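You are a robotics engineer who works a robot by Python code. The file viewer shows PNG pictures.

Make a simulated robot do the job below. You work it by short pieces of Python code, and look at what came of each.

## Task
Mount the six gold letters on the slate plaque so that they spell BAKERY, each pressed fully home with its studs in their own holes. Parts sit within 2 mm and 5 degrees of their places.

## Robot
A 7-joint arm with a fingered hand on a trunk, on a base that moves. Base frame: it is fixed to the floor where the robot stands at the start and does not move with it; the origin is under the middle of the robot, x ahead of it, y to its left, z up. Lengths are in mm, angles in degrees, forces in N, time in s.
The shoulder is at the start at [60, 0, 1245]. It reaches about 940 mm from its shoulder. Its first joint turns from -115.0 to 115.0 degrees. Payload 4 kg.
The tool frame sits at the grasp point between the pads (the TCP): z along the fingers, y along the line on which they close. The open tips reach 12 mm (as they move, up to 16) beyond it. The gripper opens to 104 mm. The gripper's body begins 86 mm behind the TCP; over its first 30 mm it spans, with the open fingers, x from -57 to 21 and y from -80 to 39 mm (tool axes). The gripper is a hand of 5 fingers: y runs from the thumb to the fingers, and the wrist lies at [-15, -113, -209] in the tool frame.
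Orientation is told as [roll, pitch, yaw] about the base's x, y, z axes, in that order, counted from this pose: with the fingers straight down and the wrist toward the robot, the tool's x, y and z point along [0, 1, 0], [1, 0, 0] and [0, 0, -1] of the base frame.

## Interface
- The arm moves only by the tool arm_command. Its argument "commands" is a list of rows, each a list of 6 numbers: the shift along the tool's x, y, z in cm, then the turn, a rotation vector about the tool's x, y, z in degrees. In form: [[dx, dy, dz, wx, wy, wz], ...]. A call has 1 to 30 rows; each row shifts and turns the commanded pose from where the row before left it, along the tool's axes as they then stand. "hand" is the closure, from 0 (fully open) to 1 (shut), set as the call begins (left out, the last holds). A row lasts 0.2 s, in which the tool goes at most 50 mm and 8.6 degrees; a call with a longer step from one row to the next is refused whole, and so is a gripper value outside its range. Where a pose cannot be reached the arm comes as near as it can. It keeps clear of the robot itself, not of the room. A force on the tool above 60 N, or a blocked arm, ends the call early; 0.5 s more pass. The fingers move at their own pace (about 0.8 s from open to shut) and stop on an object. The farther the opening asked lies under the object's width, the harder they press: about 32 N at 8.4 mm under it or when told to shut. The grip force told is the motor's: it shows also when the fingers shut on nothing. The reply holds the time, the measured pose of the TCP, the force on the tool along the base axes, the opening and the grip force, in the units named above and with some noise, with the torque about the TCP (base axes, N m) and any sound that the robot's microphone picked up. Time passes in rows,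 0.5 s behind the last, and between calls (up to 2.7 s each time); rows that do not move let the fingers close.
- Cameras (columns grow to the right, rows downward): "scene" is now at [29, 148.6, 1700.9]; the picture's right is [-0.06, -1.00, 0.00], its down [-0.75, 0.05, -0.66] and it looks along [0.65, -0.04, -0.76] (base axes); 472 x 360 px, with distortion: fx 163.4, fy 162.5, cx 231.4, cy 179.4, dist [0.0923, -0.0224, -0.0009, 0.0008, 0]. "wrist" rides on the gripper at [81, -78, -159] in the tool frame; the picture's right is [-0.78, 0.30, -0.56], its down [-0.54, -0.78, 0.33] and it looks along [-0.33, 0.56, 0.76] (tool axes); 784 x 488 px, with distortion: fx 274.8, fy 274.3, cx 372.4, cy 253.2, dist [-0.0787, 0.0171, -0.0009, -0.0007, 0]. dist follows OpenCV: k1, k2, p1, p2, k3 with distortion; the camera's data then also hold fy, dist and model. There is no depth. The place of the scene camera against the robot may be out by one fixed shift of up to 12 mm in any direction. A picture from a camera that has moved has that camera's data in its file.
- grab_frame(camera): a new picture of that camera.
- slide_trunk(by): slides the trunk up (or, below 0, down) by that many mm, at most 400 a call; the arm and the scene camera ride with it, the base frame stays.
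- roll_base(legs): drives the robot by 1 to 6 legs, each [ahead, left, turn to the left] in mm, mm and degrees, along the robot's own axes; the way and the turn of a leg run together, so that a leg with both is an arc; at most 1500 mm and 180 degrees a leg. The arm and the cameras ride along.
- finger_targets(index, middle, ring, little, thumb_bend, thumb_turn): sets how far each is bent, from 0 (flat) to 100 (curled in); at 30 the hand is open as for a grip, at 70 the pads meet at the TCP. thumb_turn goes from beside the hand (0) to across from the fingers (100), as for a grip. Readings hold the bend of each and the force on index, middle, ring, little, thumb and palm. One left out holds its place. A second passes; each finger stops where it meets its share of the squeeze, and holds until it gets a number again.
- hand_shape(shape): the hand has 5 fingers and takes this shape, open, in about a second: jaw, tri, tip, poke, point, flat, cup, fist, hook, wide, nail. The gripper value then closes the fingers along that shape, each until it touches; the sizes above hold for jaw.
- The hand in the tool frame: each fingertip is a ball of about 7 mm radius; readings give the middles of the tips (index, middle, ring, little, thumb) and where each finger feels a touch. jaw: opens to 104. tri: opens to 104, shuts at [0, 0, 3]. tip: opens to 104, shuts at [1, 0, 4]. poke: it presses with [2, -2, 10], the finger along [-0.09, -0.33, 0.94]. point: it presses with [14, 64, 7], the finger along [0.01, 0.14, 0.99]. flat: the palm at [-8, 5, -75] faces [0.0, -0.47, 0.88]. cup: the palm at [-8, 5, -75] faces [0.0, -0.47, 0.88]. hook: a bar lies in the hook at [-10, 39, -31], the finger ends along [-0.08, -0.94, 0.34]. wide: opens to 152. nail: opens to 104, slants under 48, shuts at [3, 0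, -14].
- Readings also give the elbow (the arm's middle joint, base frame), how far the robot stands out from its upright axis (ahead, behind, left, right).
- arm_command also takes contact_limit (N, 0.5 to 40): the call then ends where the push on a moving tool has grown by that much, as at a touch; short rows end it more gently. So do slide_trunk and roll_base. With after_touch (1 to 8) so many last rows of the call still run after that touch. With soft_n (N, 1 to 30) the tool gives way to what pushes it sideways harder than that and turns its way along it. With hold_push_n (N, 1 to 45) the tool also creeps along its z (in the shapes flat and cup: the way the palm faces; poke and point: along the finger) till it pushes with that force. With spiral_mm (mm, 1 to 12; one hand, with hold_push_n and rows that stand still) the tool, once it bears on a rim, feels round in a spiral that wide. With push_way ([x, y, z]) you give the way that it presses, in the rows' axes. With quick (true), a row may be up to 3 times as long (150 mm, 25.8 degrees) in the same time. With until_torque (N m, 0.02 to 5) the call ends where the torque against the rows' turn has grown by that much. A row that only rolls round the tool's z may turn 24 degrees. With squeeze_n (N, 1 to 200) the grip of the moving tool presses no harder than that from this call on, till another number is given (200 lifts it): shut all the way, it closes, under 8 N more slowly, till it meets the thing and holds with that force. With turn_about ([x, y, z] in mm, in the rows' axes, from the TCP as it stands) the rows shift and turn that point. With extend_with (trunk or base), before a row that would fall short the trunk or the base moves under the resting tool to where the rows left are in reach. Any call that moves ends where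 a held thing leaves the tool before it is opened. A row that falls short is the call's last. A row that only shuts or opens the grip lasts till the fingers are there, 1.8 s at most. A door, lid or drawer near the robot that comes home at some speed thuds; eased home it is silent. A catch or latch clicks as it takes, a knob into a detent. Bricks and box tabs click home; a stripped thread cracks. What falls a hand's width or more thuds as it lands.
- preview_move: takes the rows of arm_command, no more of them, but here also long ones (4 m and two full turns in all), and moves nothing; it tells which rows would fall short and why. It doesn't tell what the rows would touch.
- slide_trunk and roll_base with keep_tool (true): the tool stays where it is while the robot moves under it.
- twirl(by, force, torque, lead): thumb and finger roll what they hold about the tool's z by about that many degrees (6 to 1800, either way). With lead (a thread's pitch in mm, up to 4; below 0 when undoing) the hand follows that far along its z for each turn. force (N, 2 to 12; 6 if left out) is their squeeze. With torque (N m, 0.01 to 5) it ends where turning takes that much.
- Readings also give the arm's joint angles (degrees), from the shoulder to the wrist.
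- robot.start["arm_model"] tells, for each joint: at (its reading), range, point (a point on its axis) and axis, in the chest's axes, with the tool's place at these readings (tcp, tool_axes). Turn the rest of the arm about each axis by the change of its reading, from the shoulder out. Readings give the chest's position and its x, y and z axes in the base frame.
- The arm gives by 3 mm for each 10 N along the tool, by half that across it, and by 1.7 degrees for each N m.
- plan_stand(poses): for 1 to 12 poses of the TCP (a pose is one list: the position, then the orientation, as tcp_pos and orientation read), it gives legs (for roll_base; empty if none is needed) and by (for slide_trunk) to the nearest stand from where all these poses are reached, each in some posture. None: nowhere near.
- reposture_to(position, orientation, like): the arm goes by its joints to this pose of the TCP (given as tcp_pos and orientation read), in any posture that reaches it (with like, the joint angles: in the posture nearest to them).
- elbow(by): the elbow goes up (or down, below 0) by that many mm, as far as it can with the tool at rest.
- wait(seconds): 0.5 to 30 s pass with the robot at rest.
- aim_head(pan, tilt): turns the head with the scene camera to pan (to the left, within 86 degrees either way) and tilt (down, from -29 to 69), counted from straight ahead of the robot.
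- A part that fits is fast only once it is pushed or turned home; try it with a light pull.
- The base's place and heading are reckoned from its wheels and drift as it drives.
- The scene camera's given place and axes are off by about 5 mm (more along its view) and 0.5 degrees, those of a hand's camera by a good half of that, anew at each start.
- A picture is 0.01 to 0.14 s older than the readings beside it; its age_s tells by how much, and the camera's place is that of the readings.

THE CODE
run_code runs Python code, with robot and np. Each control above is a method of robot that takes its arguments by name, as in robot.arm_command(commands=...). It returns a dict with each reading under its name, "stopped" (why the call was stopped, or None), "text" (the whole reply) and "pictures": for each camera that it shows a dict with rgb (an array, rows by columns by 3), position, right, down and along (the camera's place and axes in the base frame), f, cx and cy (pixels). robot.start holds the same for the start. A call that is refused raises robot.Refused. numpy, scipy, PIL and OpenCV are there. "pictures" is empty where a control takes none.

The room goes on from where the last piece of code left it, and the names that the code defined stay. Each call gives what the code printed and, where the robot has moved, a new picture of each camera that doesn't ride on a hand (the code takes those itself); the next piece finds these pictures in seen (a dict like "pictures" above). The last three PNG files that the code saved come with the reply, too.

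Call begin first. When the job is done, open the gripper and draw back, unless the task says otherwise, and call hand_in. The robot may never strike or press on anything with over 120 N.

Request:
begin()

```text
The code runs in /workdir/runs/start0.
t: 0.0
tcp_pos: [468.0, 53.3, 1277.9]
orientation: [0.0, 0.0, 0.0]
ft_force: [0.1, 0.8, -0.7]
wrist_torque: [0.03, -0.02, 0.03]
width: 103.5
gripper_force: 0.0
shape: jaw
bend: [30.0, 30.0, 30.0, 30.0, 30.0, 97.0]
finger forces: [0.0, 0.0, 0.0, 0.1, 0.1, 0.0]
fingertips: [[6.4, 57.9, 2.3], [-11.3, 58.9, 3.9], [-28.0, 58.5, -0.6], [-42.9, 57.2, -18.9], [0.2, -58.7, 1.9]]
joint angles: [-17.9, -6.4, -10.0, 113.7, -9.7, 36.2, 13.6]
elbow: [21.9, -10.5, 1594.1]
trunk travel left (down, up): [-825.0, 165.0]
robot x, y, heading: [-1.0, 0.0, 0.0]
stands out: [544.0, 276.0, 276.0, 276.0]
chest position: [1.0, 1.4, 1245.0]
chest axes: [[1.0, 0.0, -0.0006], [0.0, 1.0, -0.0007], [0.0006, 0.0007, 1.0]]
head pan, tilt: [-3.5, 49.0]
at 0 s; pictures: scene
```

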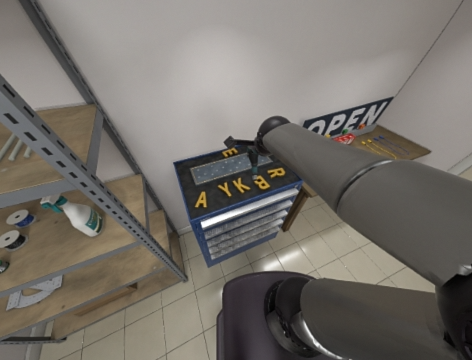

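```python
from PIL import Image
import cv2, json
print({k:v for k,v in robot.start.items() if k not in ('pictures','text')})
def save(p,name,s=1):
    im=Image.fromarray(p['rgb'])
    if s!=1: im=im.resize((int(im.width*s),int(im.height*s)),Image.LANCZOS)
    im.save(name)
r=robot.grab_frame(camera='wrist'); print(r['text']); pw=r['pictures']['wrist']
print({k:v for k,v in pw.items() if k!='rgb'})
save(pw,'w.png',2)
r=robot.grab_frame(camera='scene'); ps=r['pictures']['scene']
print({k:v for k,v in ps.items() if k!='rgb'})
Image.fromarray(ps['rgb'][110:280,150:340]).resize((1140,1020),Image.LANCZOS).save('s.png')
```

```text
{'stopped': None, 't': 0.0, 'tcp_pos': [468.0, 53.3, 1277.9], 'orientation': [0.0, 0.0, 0.0], 'ft_force': [0.1, 0.8, -0.7], 'wrist_torque': [0.03, -0.02, 0.03], 'width': 103.5, 'gripper_force': 0.0, 'shape': 'jaw', 'bend': [30.0, 30.0, 30.0, 30.0, 30.0, 97.0], 'finger forces': [0.0, 0.0, 0.0, 0.1, 0.1, 0.0], 'fingertips': [[6.4, 57.9, 2.3], [-11.3, 58.9, 3.9], [-28.0, 58.5, -0.6], [-42.9, 57.2, -18.9], [0.2, -58.7, 1.9]], 'joint angles': [-17.9, -6.4, -10.0, 113.7, -9.7, 36.2, 13.6], 'elbow': [21.9, -10.5, 1594.1], 'trunk travel left (down, up)': [-825.0, 165.0], 'robot x, y, heading': [-1.0, 0.0, 0.0], 'stands out': [544.0, 276.0, 276.0, 276.0], 'chest position': [1.0, 1.4, 1245.0], 'chest axes': [[1.0, 0.0, -0.0006], [0.0, 1.0, -0.0007], [0.0006, 0.0007, 1.0]], 'head pan, tilt': [-3.5, 49.0], 'arm_model': {'at': [-17.92, -6.35, -9.96, 113.66, -9.66, 36.2, 13.59], 'range': [[-112.0, 112.0], [-18.0, 155.0], [-147.0, 147.0], [2.0, 152.0], [-164.0, 164.0], [-115.0, 115.0], [-172.0, 172.0]], 'point': [[59.3, -0.8, -99.9], [59.2, -0.9, 0.1], [48.1, -4.5, 104.5], [22.2, -13.0, 348.0], [127.9, 2.6, 314.5], [352.7, 35.6, 243.5], [394.8, 35.7, 187.6]], 'axis':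 [[0.0006, 0.0007, -1.0], [-0.3077, 0.9515, 0.0005], [-0.1059, -0.0347, 0.9938], [-0.1395, 0.99, 0.0197], [0.9443, 0.139, -0.2984], [-0.1875, 0.9721, -0.1406], [0.6022, 0.0007, -0.7983]], 'slides': [False, False, False, False, False, False, False], 'tcp': [466.3, 50.8, 34.4], 'tool_axes': [[0.0, 1.0, 0.0009], [1.0, 0.0, 0.0005], [0.0005, 0.0009, -1.0]]}}
taken
{'position': array([ 391.7,  133.8, 1437.5]), 'right': array([ 0.2961, -0.7756,  0.5575]), 'down': array([-0.7769, -0.5352, -0.3317]), 'along': array([ 0.5557, -0.3349, -0.761 ]), 'f': 274.8, 'cx': 372.4, 'cy': 253.2, 'fy': 274.3, 'dist': array([-0.0787,  0.0171, -0.0009, -0.0007,  0.    ]), 'model': 'radial', 'age_s': 0.126}
{'position': array([  29. ,  148.6, 1700.9]), 'right': array([-6.140e-02, -9.981e-01,  7.000e-04]), 'down': array([-0.7536,  0.0459, -0.6557]), 'along': array([ 0.6544, -0.0408, -0.755 ]), 'f': 163.4, 'cx': 231.4, 'cy': 179.4, 'fy': 162.5, 'dist': array([ 0.0923, -0.0224, -0.0009,  0.0008,  0.    ]), 'model': 'radial', 'age_s': 0.113}
at 0 s; pictures: w.png, s.png
```

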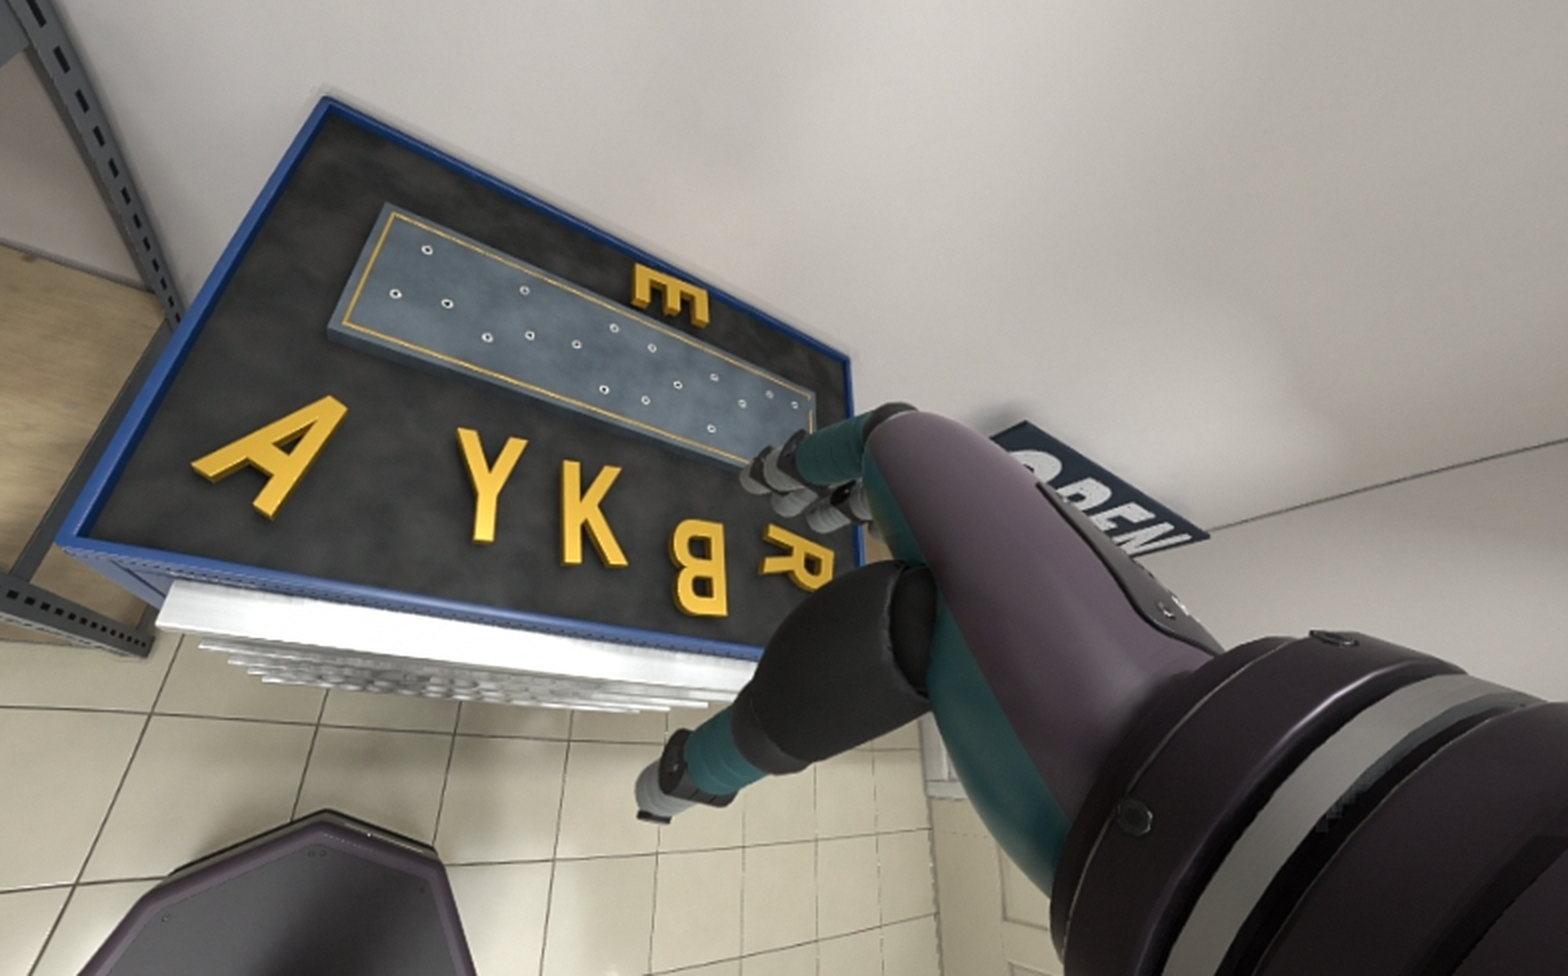

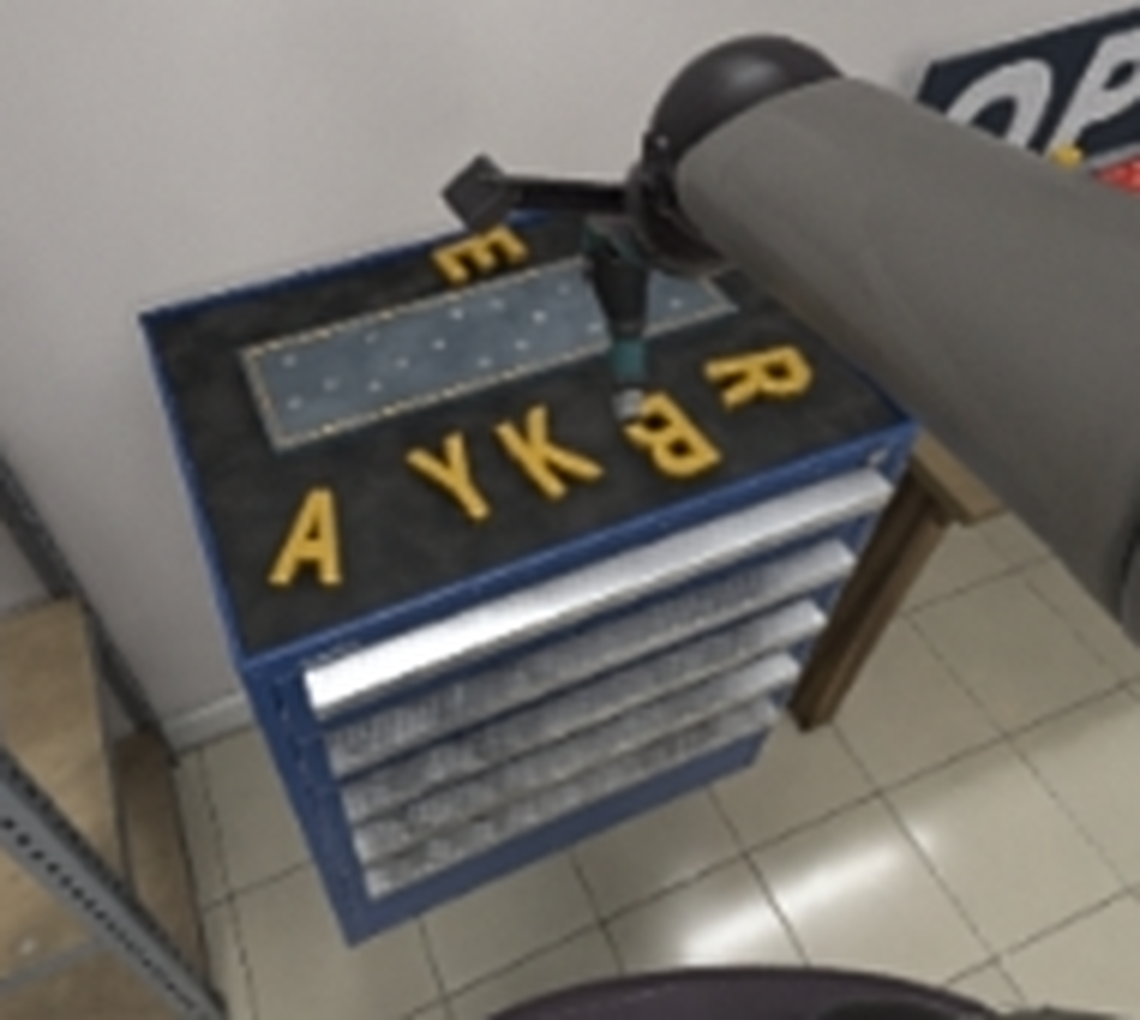

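```python
from scipy.spatial.transform import Rotation as Rot
from scipy.optimize import least_squares
import pickle, time
np.set_printoptions(precision=2,suppress=True,linewidth=160)
R0=np.array([[0,1,0],[1,0,0],[0,0,-1.]]).T
def Rof(o): return Rot.from_euler('xyz',o,degrees=True).as_matrix()@R0
def oof(R): return Rot.from_matrix(R@R0.T).as_euler('xyz',degrees=True)
def Kof(p): return np.array([[p['f'],0,p['cx']],[0,p['fy'],p['cy']],[0,0,1.]])
def Cof(p):
    M=np.array([p['right'],p['down'],p['along']]).T
    u,s,vt=np.linalg.svd(M); return u@vt
def rays(p,uv):
    uv=np.array(uv,float).reshape(-1,1,2)
    n=cv2.undistortPointsIter(uv,Kof(p),np.array(p['dist'],float),None,None,(3,100,1e-10)).reshape(-1,2)
    d=np.c_[n,np.ones(len(n))]@Cof(p).T
    return d/np.linalg.norm(d,axis=1)[:,None]
def proj(p,X):
    X=np.array(X,float).reshape(-1,3)
    c=(X-p['position'])@Cof(p)
    x=c[:,0]/c[:,2];y=c[:,1]/c[:,2];r2=x*x+y*y
    k1,k2,p1,p2,k3=p['dist']
    g=1+k1*r2+k2*r2*r2+k3*r2**3
    xd=x*g+2*p1*x*y+p2*(r2+2*x*x); yd=y*g+p1*(r2+2*y*y)+2*p2*x*y
    return np.c_[p['f']*xd+p['cx'],p['fy']*yd+p['cy']]
def onz(p,uv,z):
    d=rays(p,uv); t=(z-p['position'][2])/d[:,2]
    return p['position']+d*t[:,None]
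def tri(obs):
    A=np.zeros((3,3));b=np.zeros(3)
    for p,uv in obs:
        d=rays(p,uv)[0];M=np.eye(3)-np.outer(d,d);A+=M;b+=M@p['position']
    X=np.linalg.solve(A,b)
    return X,[float(np.round(np.linalg.norm(proj(p,X)[0]-uv),1)) for p,uv in obs]
S=lambda u,v:(150+(u+.5)/6-.5,110+(v+.5)/6-.5)
W=lambda u,v:((u+.5)/2-.5,(v+.5)/2-.5)
for n,a,b in [('backleft',(327,97),(141,316)),('frontleft',(58,541),(243,664)),('plq bl',(387,203),(237,348)),('plq fl',(328,327),(275,449)),('h1',(427,249),(290,360)),('h2',(395,294),(296,403)),('Atop',(338,400),(320,490)),('Ybot',(484,540),(481,516))]:
    print(n,*tri([(pw,W(*a)),(ps,S(*b))]))
```

```text
backleft [820.84 470.07 990.86] [4.8, 1.3]
frontleft [417.4  332.19 970.97] [8.6, 1.9]
plq bl [756.34 363.88 998.44] [3.9, 1.1]
plq fl [627.61 319.31 988.76] [4.9, 1.3]
h1 [ 735.87  310.95 1001.03] [5.2, 1.5]
h2 [686.84 304.39 988.96] [5.3, 1.5]
Atop [584.88 278.48 977.59] [5.7, 1.5]
Ybot [559.28 130.92 952.21] [3.8, 1.1]
at 0 s; pictures: none, as the robot has not moved
```

```python
def ortho(p,z,xr,yr,s=1.5,grid=50,name=None):
    # image: up=+x, left=+y
    H=int((xr[1]-xr[0])*s);Wd=int((yr[1]-yr[0])*s)
    xs=xr[1]-(np.arange(H)+.5)/s; ys=yr[1]-(np.arange(Wd)+.5)/s
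    X,Y=np.meshgrid(xs,ys,indexing='ij')
    uv=proj(p,np.c_[X.ravel(),Y.ravel(),np.full(X.size,z)]).astype(np.float32)
    im=cv2.remap(p['rgb'],uv[:,0].reshape(H,Wd),uv[:,1].reshape(H,Wd),cv2.INTER_CUBIC)
    if grid:
        im=im.copy()
        for x in range(int(np.ceil(xr[0]/grid)*grid),int(xr[1]),grid):
            v=int((xr[1]-x)*s); cv2.line(im,(0,v),(12,v),(255,0,0),1); cv2.putText(im,str(x),(14,v+4),0,.4,(255,80,80),1)
            for y in range(int(np.ceil(yr[0]/grid)*grid),int(yr[1]),grid):
                u=int((yr[1]-y)*s); cv2.drawMarker(im,(u,v),(255,0,0),cv2.MARKER_CROSS,5,1)
        for y in range(int(np.ceil(yr[0]/grid)*grid),int(yr[1]),grid):
            u=int((yr[1]-y)*s); cv2.putText(im,str(y),(u-12,12),0,.4,(255,80,80),1)
    if name: Image.fromarray(im).save(name)
    return im
ortho(pw,980,(350,1100),(-350,550),1.4,name='o.png');
```

```text
at 0 s; pictures: o.png
```

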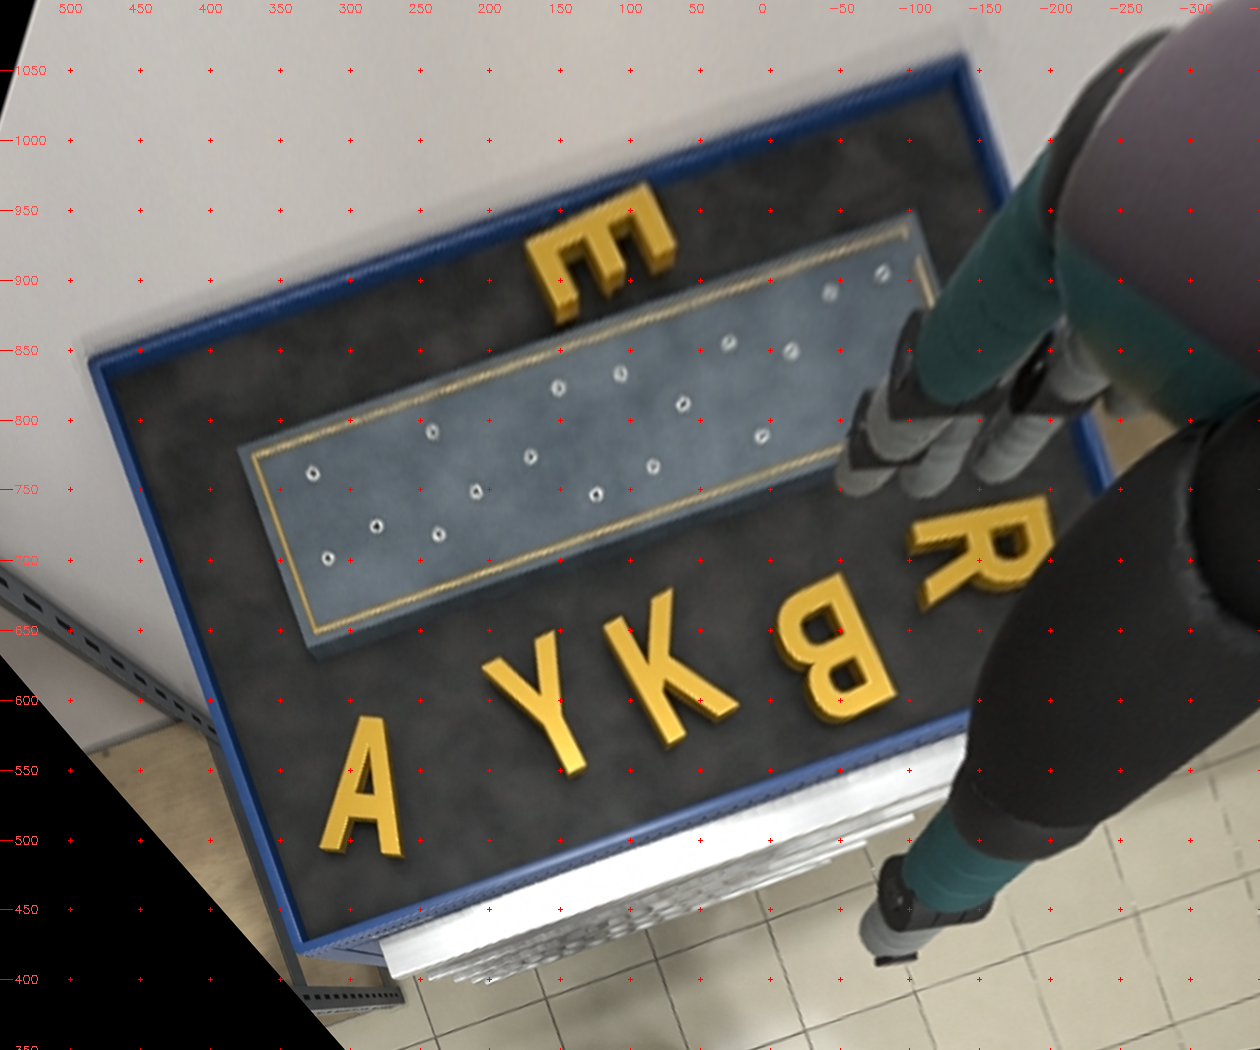

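```python
r=robot.aim_head(pan=-20,tilt=60); print(r['text'])
p=robot.grab_frame(camera='scene')['pictures']['scene']; save(p,'s.png',2.5)
```

```text
t: 1.2
tcp_pos: [468.1, 53.1, 1278.0]
orientation: [-0.1, 0.1, 0.0]
ft_force: [-0.1, 0.3, -0.3]
wrist_torque: [-0.02, 0.01, -0.02]
width: 103.5
gripper_force: 0.0
shape: jaw
bend: [30.0, 30.0, 30.0, 30.0, 30.0, 97.0]
finger forces: [0.1, 0.0, 0.0, 0.0, 0.0, 0.0]
fingertips: [[6.4, 57.9, 2.3], [-11.3, 58.9, 3.9], [-28.0, 58.5, -0.6], [-42.9, 57.2, -18.9], [0.2, -58.7, 1.9]]
joint angles: [-17.9, -6.3, -10.0, 113.6, -9.7, 36.3, 13.6]
elbow: [21.9, -10.5, 1594.1]
trunk travel left (down, up): [-825.0, 165.0]
robot x, y, heading: [-1.0, 0.0, 0.0]
stands out: [544.0, 276.0, 276.0, 276.0]
chest position: [1.0, 1.3, 1245.0]
chest axes: [[1.0, 0.0, -0.0006], [0.0, 1.0, -0.0007], [0.0006, 0.0007, 1.0]]
head pan, tilt: [-20.1, 60.0]
at 1 s; pictures: scene, s.png
```

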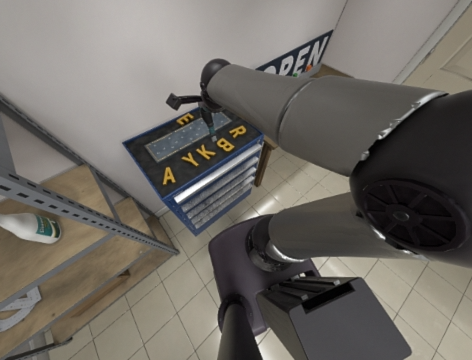

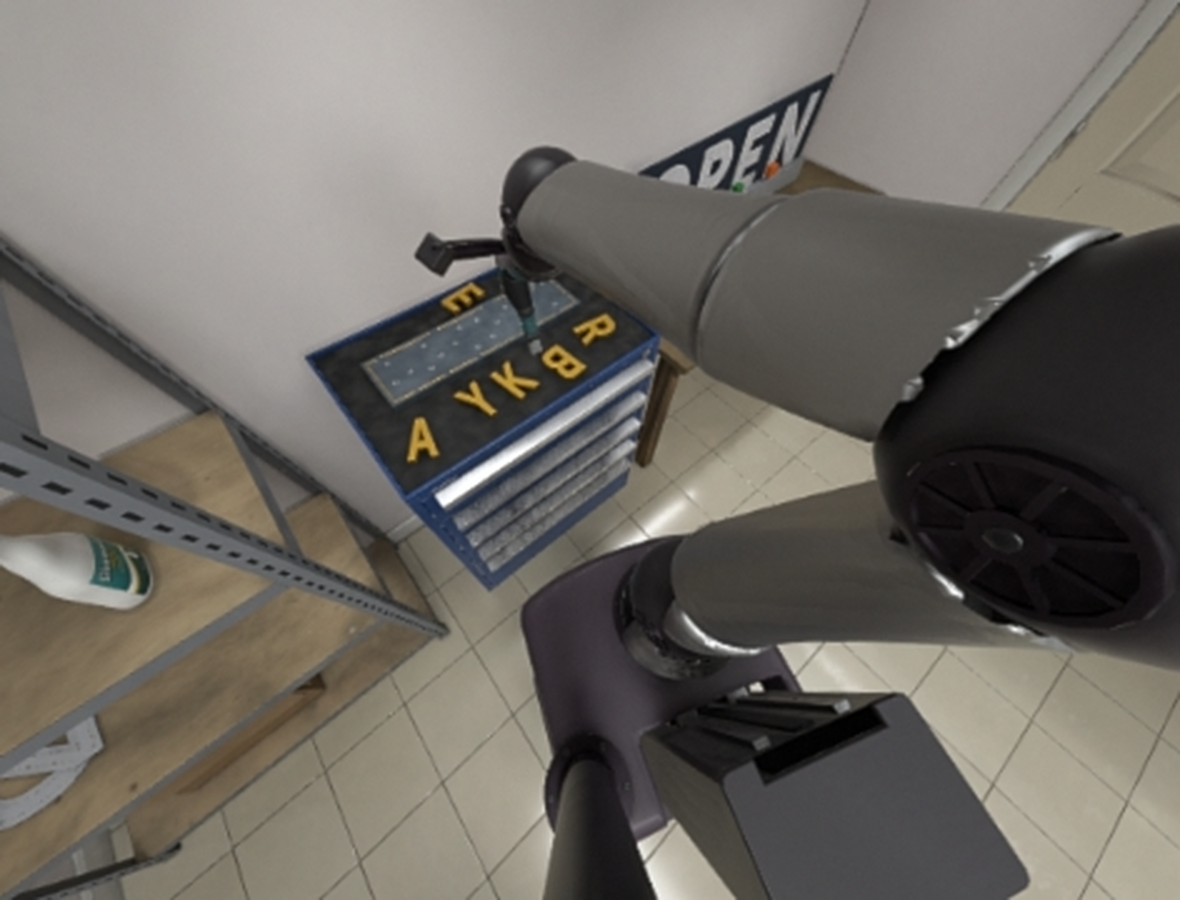

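```python
am=robot.start['arm_model']
AT=np.array(am['at']);RG=np.array(am['range']);PT=np.array(am['point']);AX=np.array(am['axis']);AX/=np.linalg.norm(AX,axis=1)[:,None]
T0=np.array(am['tcp']);TA=np.array(am['tool_axes']).T
def fk(q,pts=False):
    R=np.eye(3);t=np.zeros(3);P=[]
    for i in range(7):
        P.append(R@PT[i]+t)
        Ri=Rot.from_rotvec(AX[i]*np.radians(q[i]-AT[i])).as_matrix()
        t=R@(PT[i]-Ri@PT[i])+t;R=R@Ri
    return (R@T0+t,R@TA,P) if pts else (R@T0+t,R@TA)
def ik(pos,R,q0,w=0.002):
    def f(q):
        p,Rq=fk(q)
        return np.r_[p-pos,200*Rot.from_matrix(Rq@R.T).as_rotvec(),w*(q-q0)]
    s=least_squares(f,np.clip(q0,RG[:,0]+1,RG[:,1]-1),bounds=(RG[:,0],RG[:,1]))
    return s.x,np.linalg.norm(s.fun[:6])
for u0 in (140,):
  for nm,(u,v) in dict(left=(782,200),mid=(782,0),right=(782,-200),Bpick=(600,-95),E=(900,-30),A=(600,255)).items():
    for yaw in (-135,-90,0,90,135,180):
        q,e=ik(np.array([u-u0,v,990-1245.]),Rof([0,0,yaw]),AT,0.02)
        print(nm,yaw,q.round(0),round(e,1))
```

```text
left -135 [-25.  90. -14.   7.  -1. 115. 156.] 11.6
left -90 [-39.  75. -27.  43.  -7.  82. 119.] 0.0
left 0 [-35.  54. -20.  87.  -2.   7.  30.] 0.0
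left 90 [  9.  70.  37.  60.   3.  52. -88.] 0.0
left 135 [  -7.   84.   24.   22.    7.   96. -122.] 0.1
left 180 [ -17.   91.   12.    5.    0.  115. -160.] 20.9
mid -135 [-17.  77. -27.  39.   2.  96. 138.] 0.1
mid -90 [-30.  66. -35.  68.  -5.  59. 105.] 0.0
mid 0 [  3.  48.   2.  95. -13.  -0.  11.] 0.0
mid 90 [  26.   69.   33.   59.    6.   64. -104.] 0.0
mid 135 [  11.   81.   23.   28.    2.  100. -137.] 0.1
mid 180 [ -9.  87. -50.  21.  47. 115. 172.] 6.8
right -135 [  0.  78. -30.  37.  -2.  88. 123.] 0.1
right -90 [-12.  66. -38.  69.  -4.  47.  88.] 0.0
right 0 [  6.  57. -28.  85. -92. -32.  90.] 0.1
right 90 [  34.   80.   23.   30.   10.   88. -118.] 0.1
right 135 [  22.   92.   14.    3.    2.  115. -153.] 18.2
right 180 [ 14.  90. -10.   8.  -0. 115. 162.] 15.6
Bpick -135 [-29.  57. -42.  95.   7.  63. 125.] 0.0
Bpick -90 [-44.  56. -51. 112.   7.  30.  91.] 0.0
Bpick 0 [ 21.  35.  -0. 127. -36. -21.  18.] 0.0
Bpick 90 [  56.   56.   40.   96.    0.   53. -115.] 0.0
Bpick 135 [  39.   58.   31.   84.   -8.   76. -144.] 0.0
Bpick 180 [-14.  60. -36.  83.  21.  83. 154.] 0.0
E -135 [ -5.  92. -13.   2. -12. 103. 136.] 48.3
E -90 [-10.  86. -23.  17. -13.  83. 100.] 0.1
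E 0 [ 8. 62.  6. 65. -6. 16. -1.] 0.0
E 90 [  12.   93.   19.    2.   17.   89. -102.] 20.2
E 135 [   8.   91.   13.    2.   10.  101. -140.] 65.1
E 180 [ -2.  92. -90.   6.  87. 108. 172.] 77.7
A -135 [-50.  64. -25.  66.  14.  90. 161.] 0.0
A -90 [-63.  59. -30.  80.  -2.  70. 131.] 0.0
A 0 [-72.  47. -38. 115.  15.  -1.  35.] 0.0
A 90 [ 19.  61.  53. 102. -19.  24. -63.] 0.0
A 135 [   6.   63.   44.   82.   -5.   59. -109.] 0.0
A 180 [  -9.   67.   36.   67.  -13.   85. -140.] 0.0
at 1 s; pictures: none, as the robot has not moved
```

```python
r=robot.aim_head(pan=-5,tilt=52)
r=robot.roll_base(legs=[[0,0,19.5],[150,-160,0]]); print(r['text'])
p=robot.grab_frame(camera='wrist')['pictures']['wrist']; save(p,'w.png',2)
```

```text
t: 5.5
tcp_pos: [613.4, 112.6, 1278.6]
orientation: [-0.1, 0.2, 20.2]
ft_force: [0.7, -0.3, 0.3]
wrist_torque: [-0.04, -0.03, -0.02]
width: 103.5
gripper_force: 0.0
shape: jaw
bend: [30.0, 30.0, 30.0, 30.0, 30.0, 97.0]
finger forces: [0.1, 0.0, 0.0, 0.0, 0.0, 0.1]
fingertips: [[6.4, 57.9, 2.3], [-11.3, 58.9, 3.9], [-28.0, 58.5, -0.6], [-42.9, 57.2, -18.9], [0.2, -58.7, 1.9]]
joint angles: [-17.9, -6.3, -10.0, 113.6, -9.7, 36.3, 13.5]
elbow: [222.1, -101.9, 1593.5]
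trunk travel left (down, up): [-825.0, 165.0]
robot x, y, heading: [191.5, -101.6, 20.3]
stands out: [544.0, 276.0, 276.0, 276.0]
chest position: [193.6, -97.5, 1244.4]
chest axes: [[0.9387, 0.3447, -0.0008], [-0.3447, 0.9387, -0.0005], [0.0006, 0.0008, 1.0]]
head pan, tilt: [-5.0, 52.0]
at 6 s; pictures: scene, w.png
```

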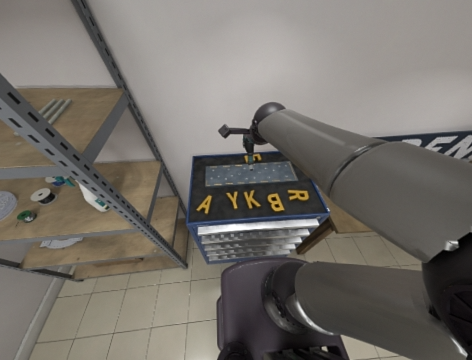

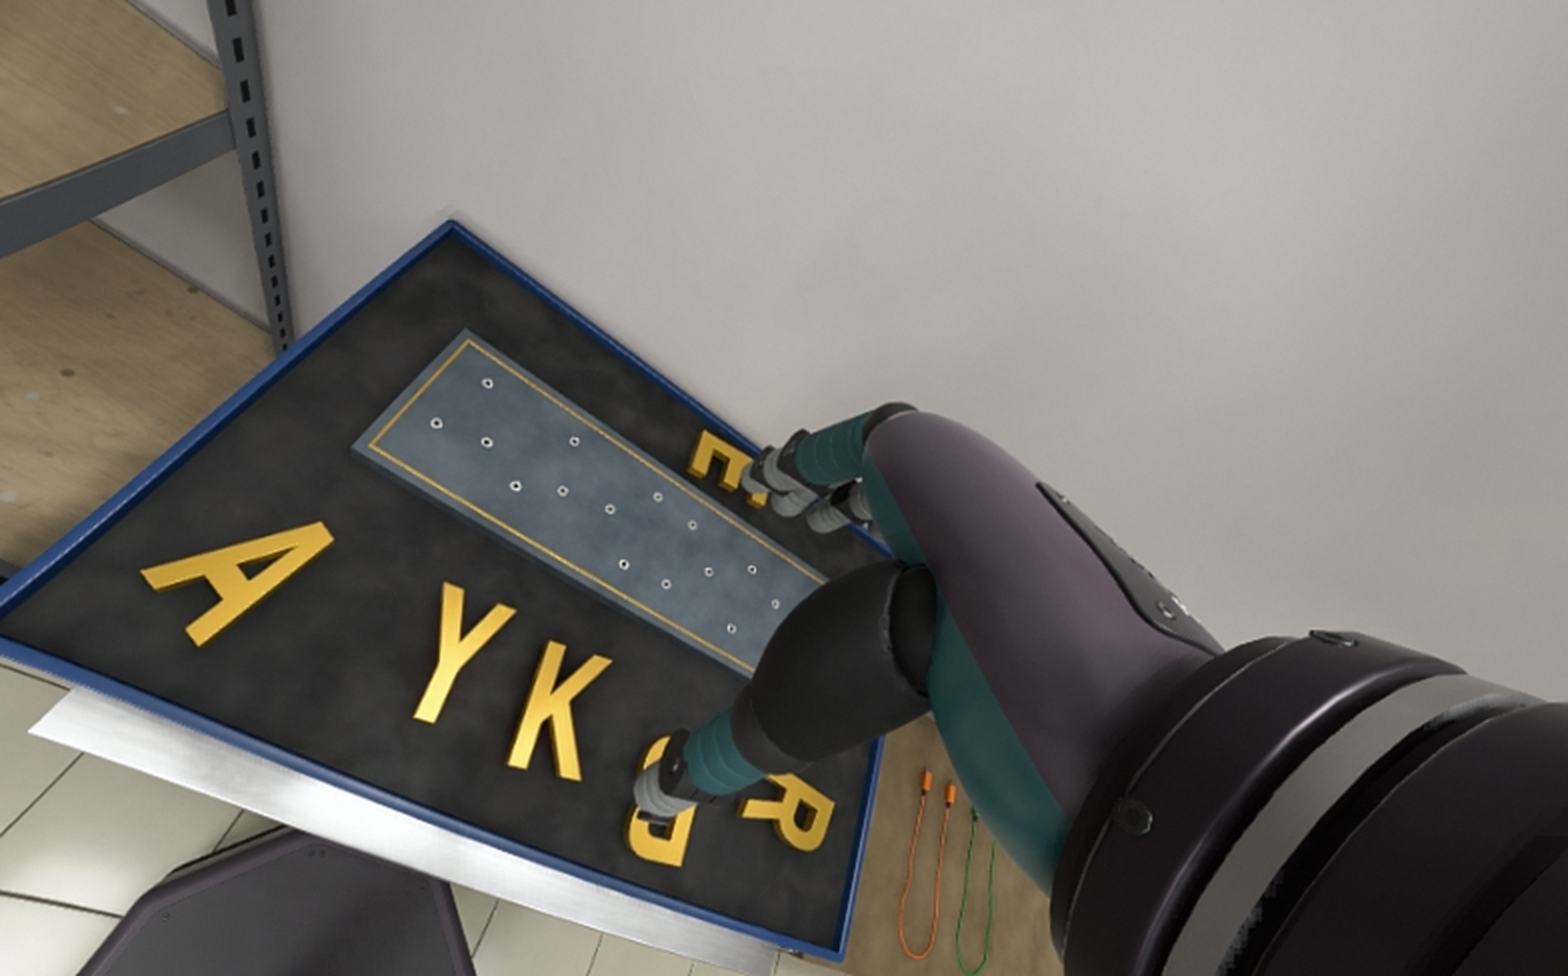

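```python
WO=np.array([191.5,-101.6,0]);WA=20.0
RW=Rot.from_euler('z',WA,degrees=True).as_matrix()
def toW(X): return (np.array(X)-WO)@RW
def toB(X): return np.array(X)@RW.T+WO
last=r
def pose(r=None):
    r=r or last
    return toW(r['tcp_pos']),RW.T@Rof(r['orientation'])
def picW(p):
    q=dict(p);q['position']=toW(p['position'])
    for k in('right','down','along'): q[k]=np.array(p[k])@RW
    return q
def brief(r=None):
    r=r or last;p,R=pose(r)
    print('t',r['t'],'pos',p.round(1),'ori',oof(R).round(1),'F',(np.array(r['ft_force'])@RW).round(1),'T',(np.array(r['wrist_torque'])@RW).round(2),'w',r['width'],'g',r['gripper_force'],'q',np.round(r['joint angles']).astype(int),'STOP '+str(r['stopped']) if r['stopped'] else '',{k:v for k,v in r.items() if 'sound' in k or 'heard' in k} or '')
def mkrows(p0,Ra,p1,Rb,step=35,astep=7,n=None):
    rv=Rot.from_matrix(Ra.T@Rb).as_rotvec()
    n=n or max(1,int(np.ceil(np.linalg.norm(p1-p0)/step)),int(np.ceil(np.degrees(np.linalg.norm(rv))/astep)))
    rows=[]
    for i in range(n):
        Ri=Ra@Rot.from_rotvec(rv*i/n).as_matrix()
        rows.append([float(x) for x in np.r_[Ri.T@(p1-p0)/n/10,np.degrees(rv)/n]])
    return rows
def cmd(rows,**k):
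    global last
    last=robot.arm_command(commands=rows,**k);return last
def goto(pos,R=None,step=35,astep=7,quiet=False,**k):
    p0,Ra=pose()
    if R is None:R=Ra
    elif np.ndim(R)==1:R=Rof(R)
    rows=mkrows(p0,Ra,np.array(pos,float),R,step,astep)
    for i in range(0,len(rows),30):
        r=cmd(rows[i:i+30],**k)
        if r['stopped']:break
    if not quiet or r['stopped']:brief()
    return r
def wait(s=0.5):
    global last
    last=robot.wait(seconds=s);return last
PICS=[]
def snap(cam='wrist',tag=''):
    p=picW(robot.grab_frame(camera=cam)['pictures'][cam]);p['tcp'],p['R']=pose();p['q']=last['joint angles'];p['tag']=tag;p['cam']=cam
    PICS.append(p);return p
brief()
p=snap();ortho(p,980,(280,860),(-400,400),1.5,name='o.png')
r=goto([520,-60,1150],[0,0,0]);print(r['text']);print(r.keys())
wait();p=snap();save(p,'w.png',2)
```

```text
t 5.5 pos [ 469.7   57.  1278.6] ori [-0.1  0.2  0.2] F [ 0.6 -0.5  0.3] T [-0.05 -0.01 -0.02] w 103.5 g 0.0 q [-18  -6 -10 114 -10  36  14]  
t 7.8 pos [ 520.   -61.9 1148.5] ori [-0.   0.2  0.2] F [-0.2 -0.5  0.6] T [-0.03  0.02 -0.01] w 103.6 g 0.0 q [  4  14 -10 116  38  17 -47]  
t: 7.8
tcp_pos: [701.3, 18.1, 1148.5]
orientation: [0.0, 0.2, 20.2]
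ft_force: [0.0, -0.5, 0.6]
wrist_torque: [-0.04, 0.01, -0.01]
width: 103.6
gripper_force: 0.0
shape: jaw
bend: [30.0, 30.0, 30.0, 30.0, 30.0, 97.0]
finger forces: [0.1, 0.0, 0.1, 0.0, 0.0, 0.1]
fingertips: [[6.4, 57.9, 2.3], [-11.3, 58.9, 3.9], [-28.0, 58.5, -0.6], [-42.9, 57.2, -18.9], [0.2, -58.7, 1.9]]
joint angles: [4.0, 14.2, -10.4, 116.1, 38.0, 17.1, -46.6]
elbow: [331.3, -51.4, 1583.3]
joints allow a turn about the tool's z of: [0.0, -200.0]
trunk travel left (down, up): [-825.0, 165.0]
robot x, y, heading: [191.7, -101.7, 20.3]
stands out: [594.0, 276.0, 276.0, 276.0]
chest position: [193.6, -98.1, 1245.2]
chest axes: [[0.9387, 0.3447, -0.0011], [-0.3447, 0.9387, -0.0004], [0.0009, 0.0008, 1.0]]
head pan, tilt: [-5.0, 52.0]
dict_keys(['stopped', 'text', 't', 'tcp_pos', 'orientation', 'ft_force', 'wrist_torque', 'width', 'gripper_force', 'shape', 'bend', 'finger forces', 'fingertips', 'joint angles', 'elbow', "joints allow a turn about the tool's z of", 'trunk travel left (down, up)', 'robot x, y, heading', 'stands out', 'chest position', 'chest axes', 'head pan, tilt', 'pictures'])
at 8 s; pictures: scene, o.png, w.png
```

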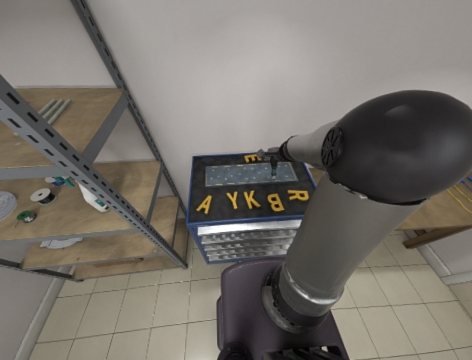

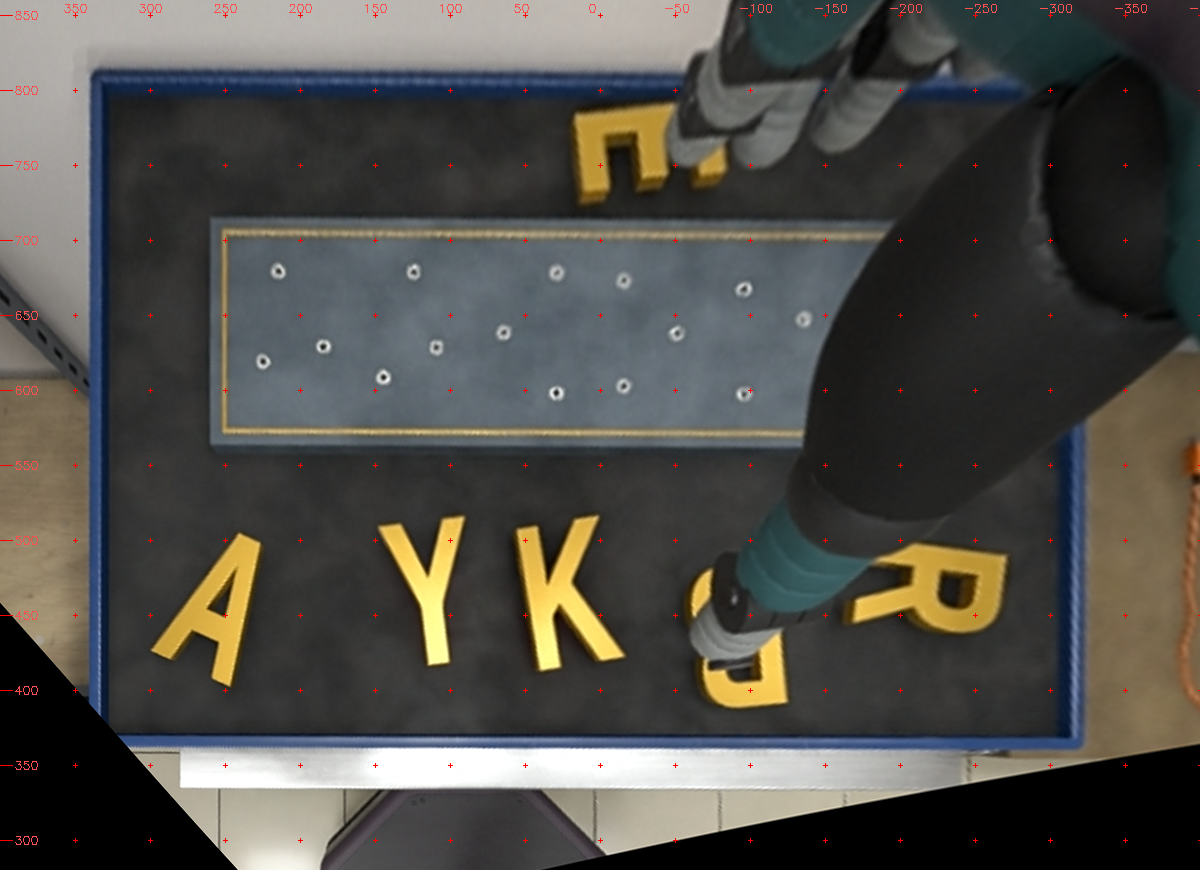

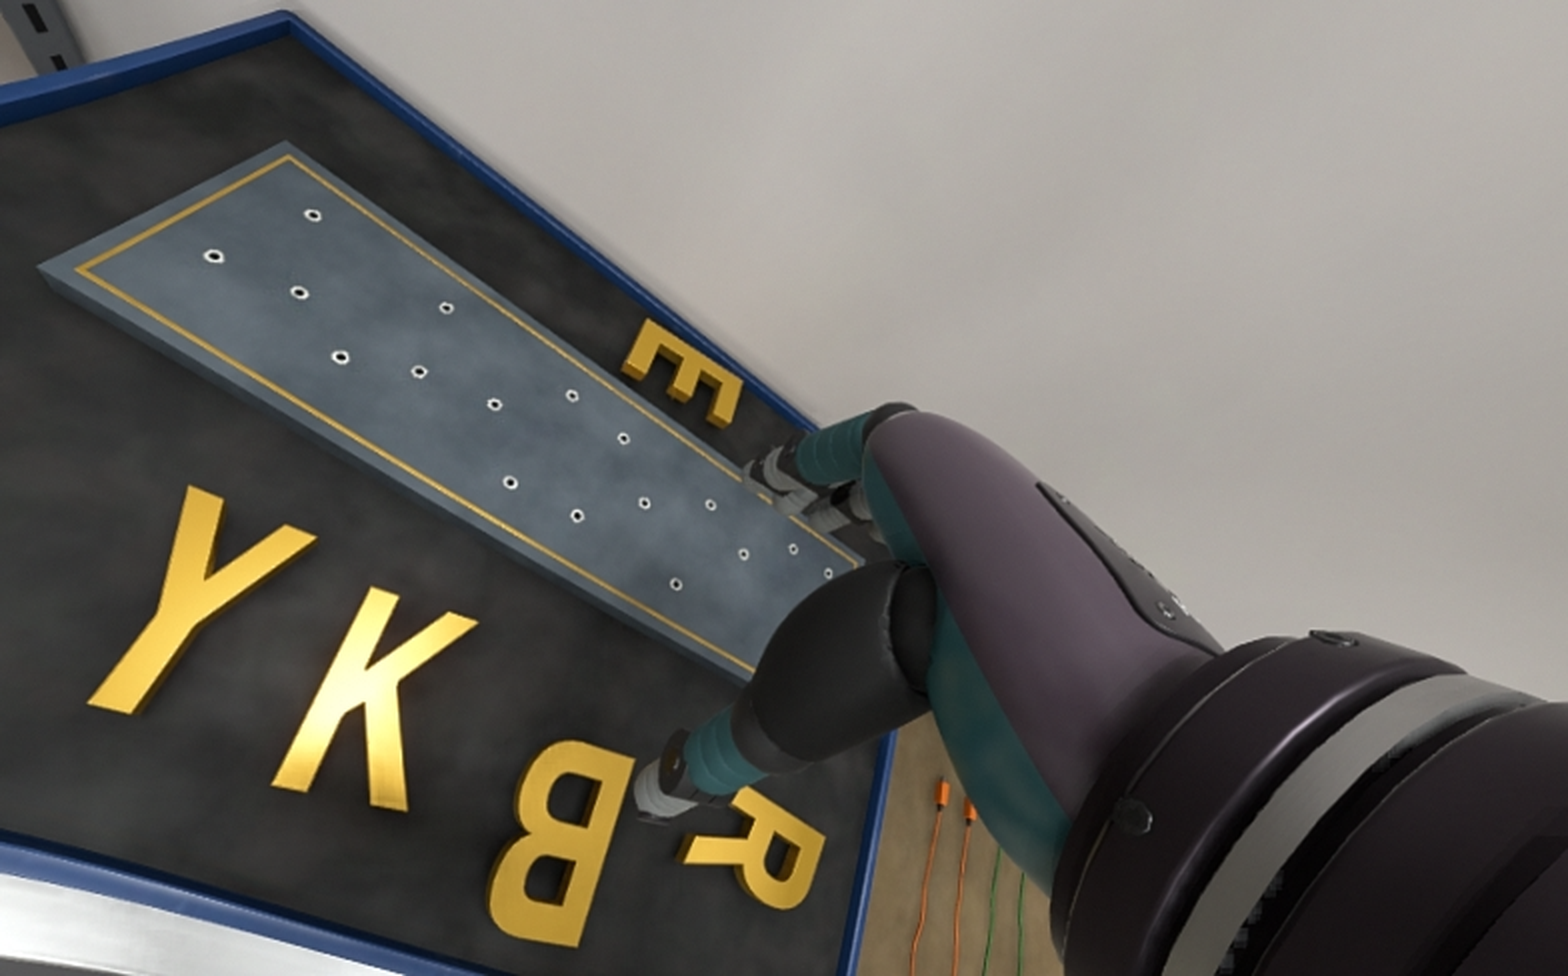

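```python
ims=[]
for pos,o in [([620,-260,1070],[0,0,0]),([650,-130,1070],[0,0,0]),([650,0,1070],[0,0,0]),([640,120,1070],[0,0,0]),([470,160,1070],[0,0,0]),([470,0,1070],[0,0,0]),([470,-170,1070],[0,0,0]),([470,-300,1070],[0,0,0])]:
    goto(pos,o);wait();p=snap();ims.append(p['rgb'])
def sheet(ims,name,c=2,s=1):
    while len(ims)%c: ims=ims+[np.zeros_like(ims[0])]
    im=Image.fromarray(np.vstack([np.hstack(ims[i:i+c]) for i in range(0,len(ims),c)]))
    if s!=1: im=im.resize((int(im.width*s),int(im.height*s)),Image.LANCZOS)
    im.save(name)
sheet(ims[:4],'a.png');sheet(ims[4:],'b.png')
```

```text
t 10.5 pos [ 620.8 -261.1 1072.2] ori [ 0.1 -0.3 -0.1] F [-0.3  0.6 -0.1] T [-0.02 -0.    0.01] w 103.6 g 0.0 q [ 30  44  -3  83  49  28 -71]  
t 12.3 pos [ 652.5 -131.5 1072.5] ori [ 0.  -0.2 -0.4] F [ 0.4 -0.4 -0.3] T [0.02 0.02 0.03] w 103.6 g 0.1 q [ 13  41  -7  90  49  19 -59]  
t 14.1 pos [ 650.2    4.3 1067.5] ori [ 0.   0.3 -0.2] F [ 0.8 -0.3 -1.9] T [ 0.03 -0.04  0.01] w 103.6 g 0.1 q [ -9  40 -16  95  45  13 -40]  
t 16.0 pos [ 640.3  118.4 1071.2] ori [ 0.  -0.1  0.3] F [-0.1 -0.5  0.1] T [-0.01  0.03  0.  ] w 103.6 g 0.1 q [-34  42 -31  95  45  14 -24]  
t 18.6 pos [ 466.7  159.5 1066.8] ori [0.  0.2 0.1] F [ 0.3  0.3 -1.3] T [-0.01 -0.02 -0.04] w 103.6 g 0.1 q [-60  27 -40 125  46   0 -17]  
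t 20.7 pos [ 469.6   -1.8 1075.4] ori [0.  0.  0.1] F [-0.8  0.3  0.1] T [0.02 0.02 0.  ] w 103.6 g 0.2 q [ 16  18  13 130  12  -4 -17]  
t 23.5 pos [ 471.8 -168.4 1066.6] ori [0.1 0.  0.1] F [-0.2 -0.6  0. ] T [-0.04 -0.04 -0.01] w 103.6 g 0.0 q [ 70  32  44 120 -11   4 -26]  
t 26.0 pos [ 468.8 -300.9 1070.7] ori [ 0.2 -0.1 -0.4] F [ 0.3 -0.1 -0.1] T [ 0.    0.01 -0.03] w 103.6 g 0.1 q [ 85  45  51 104 -15  19 -38]
at 27 s; pictures: scene, a.png, b.png
```

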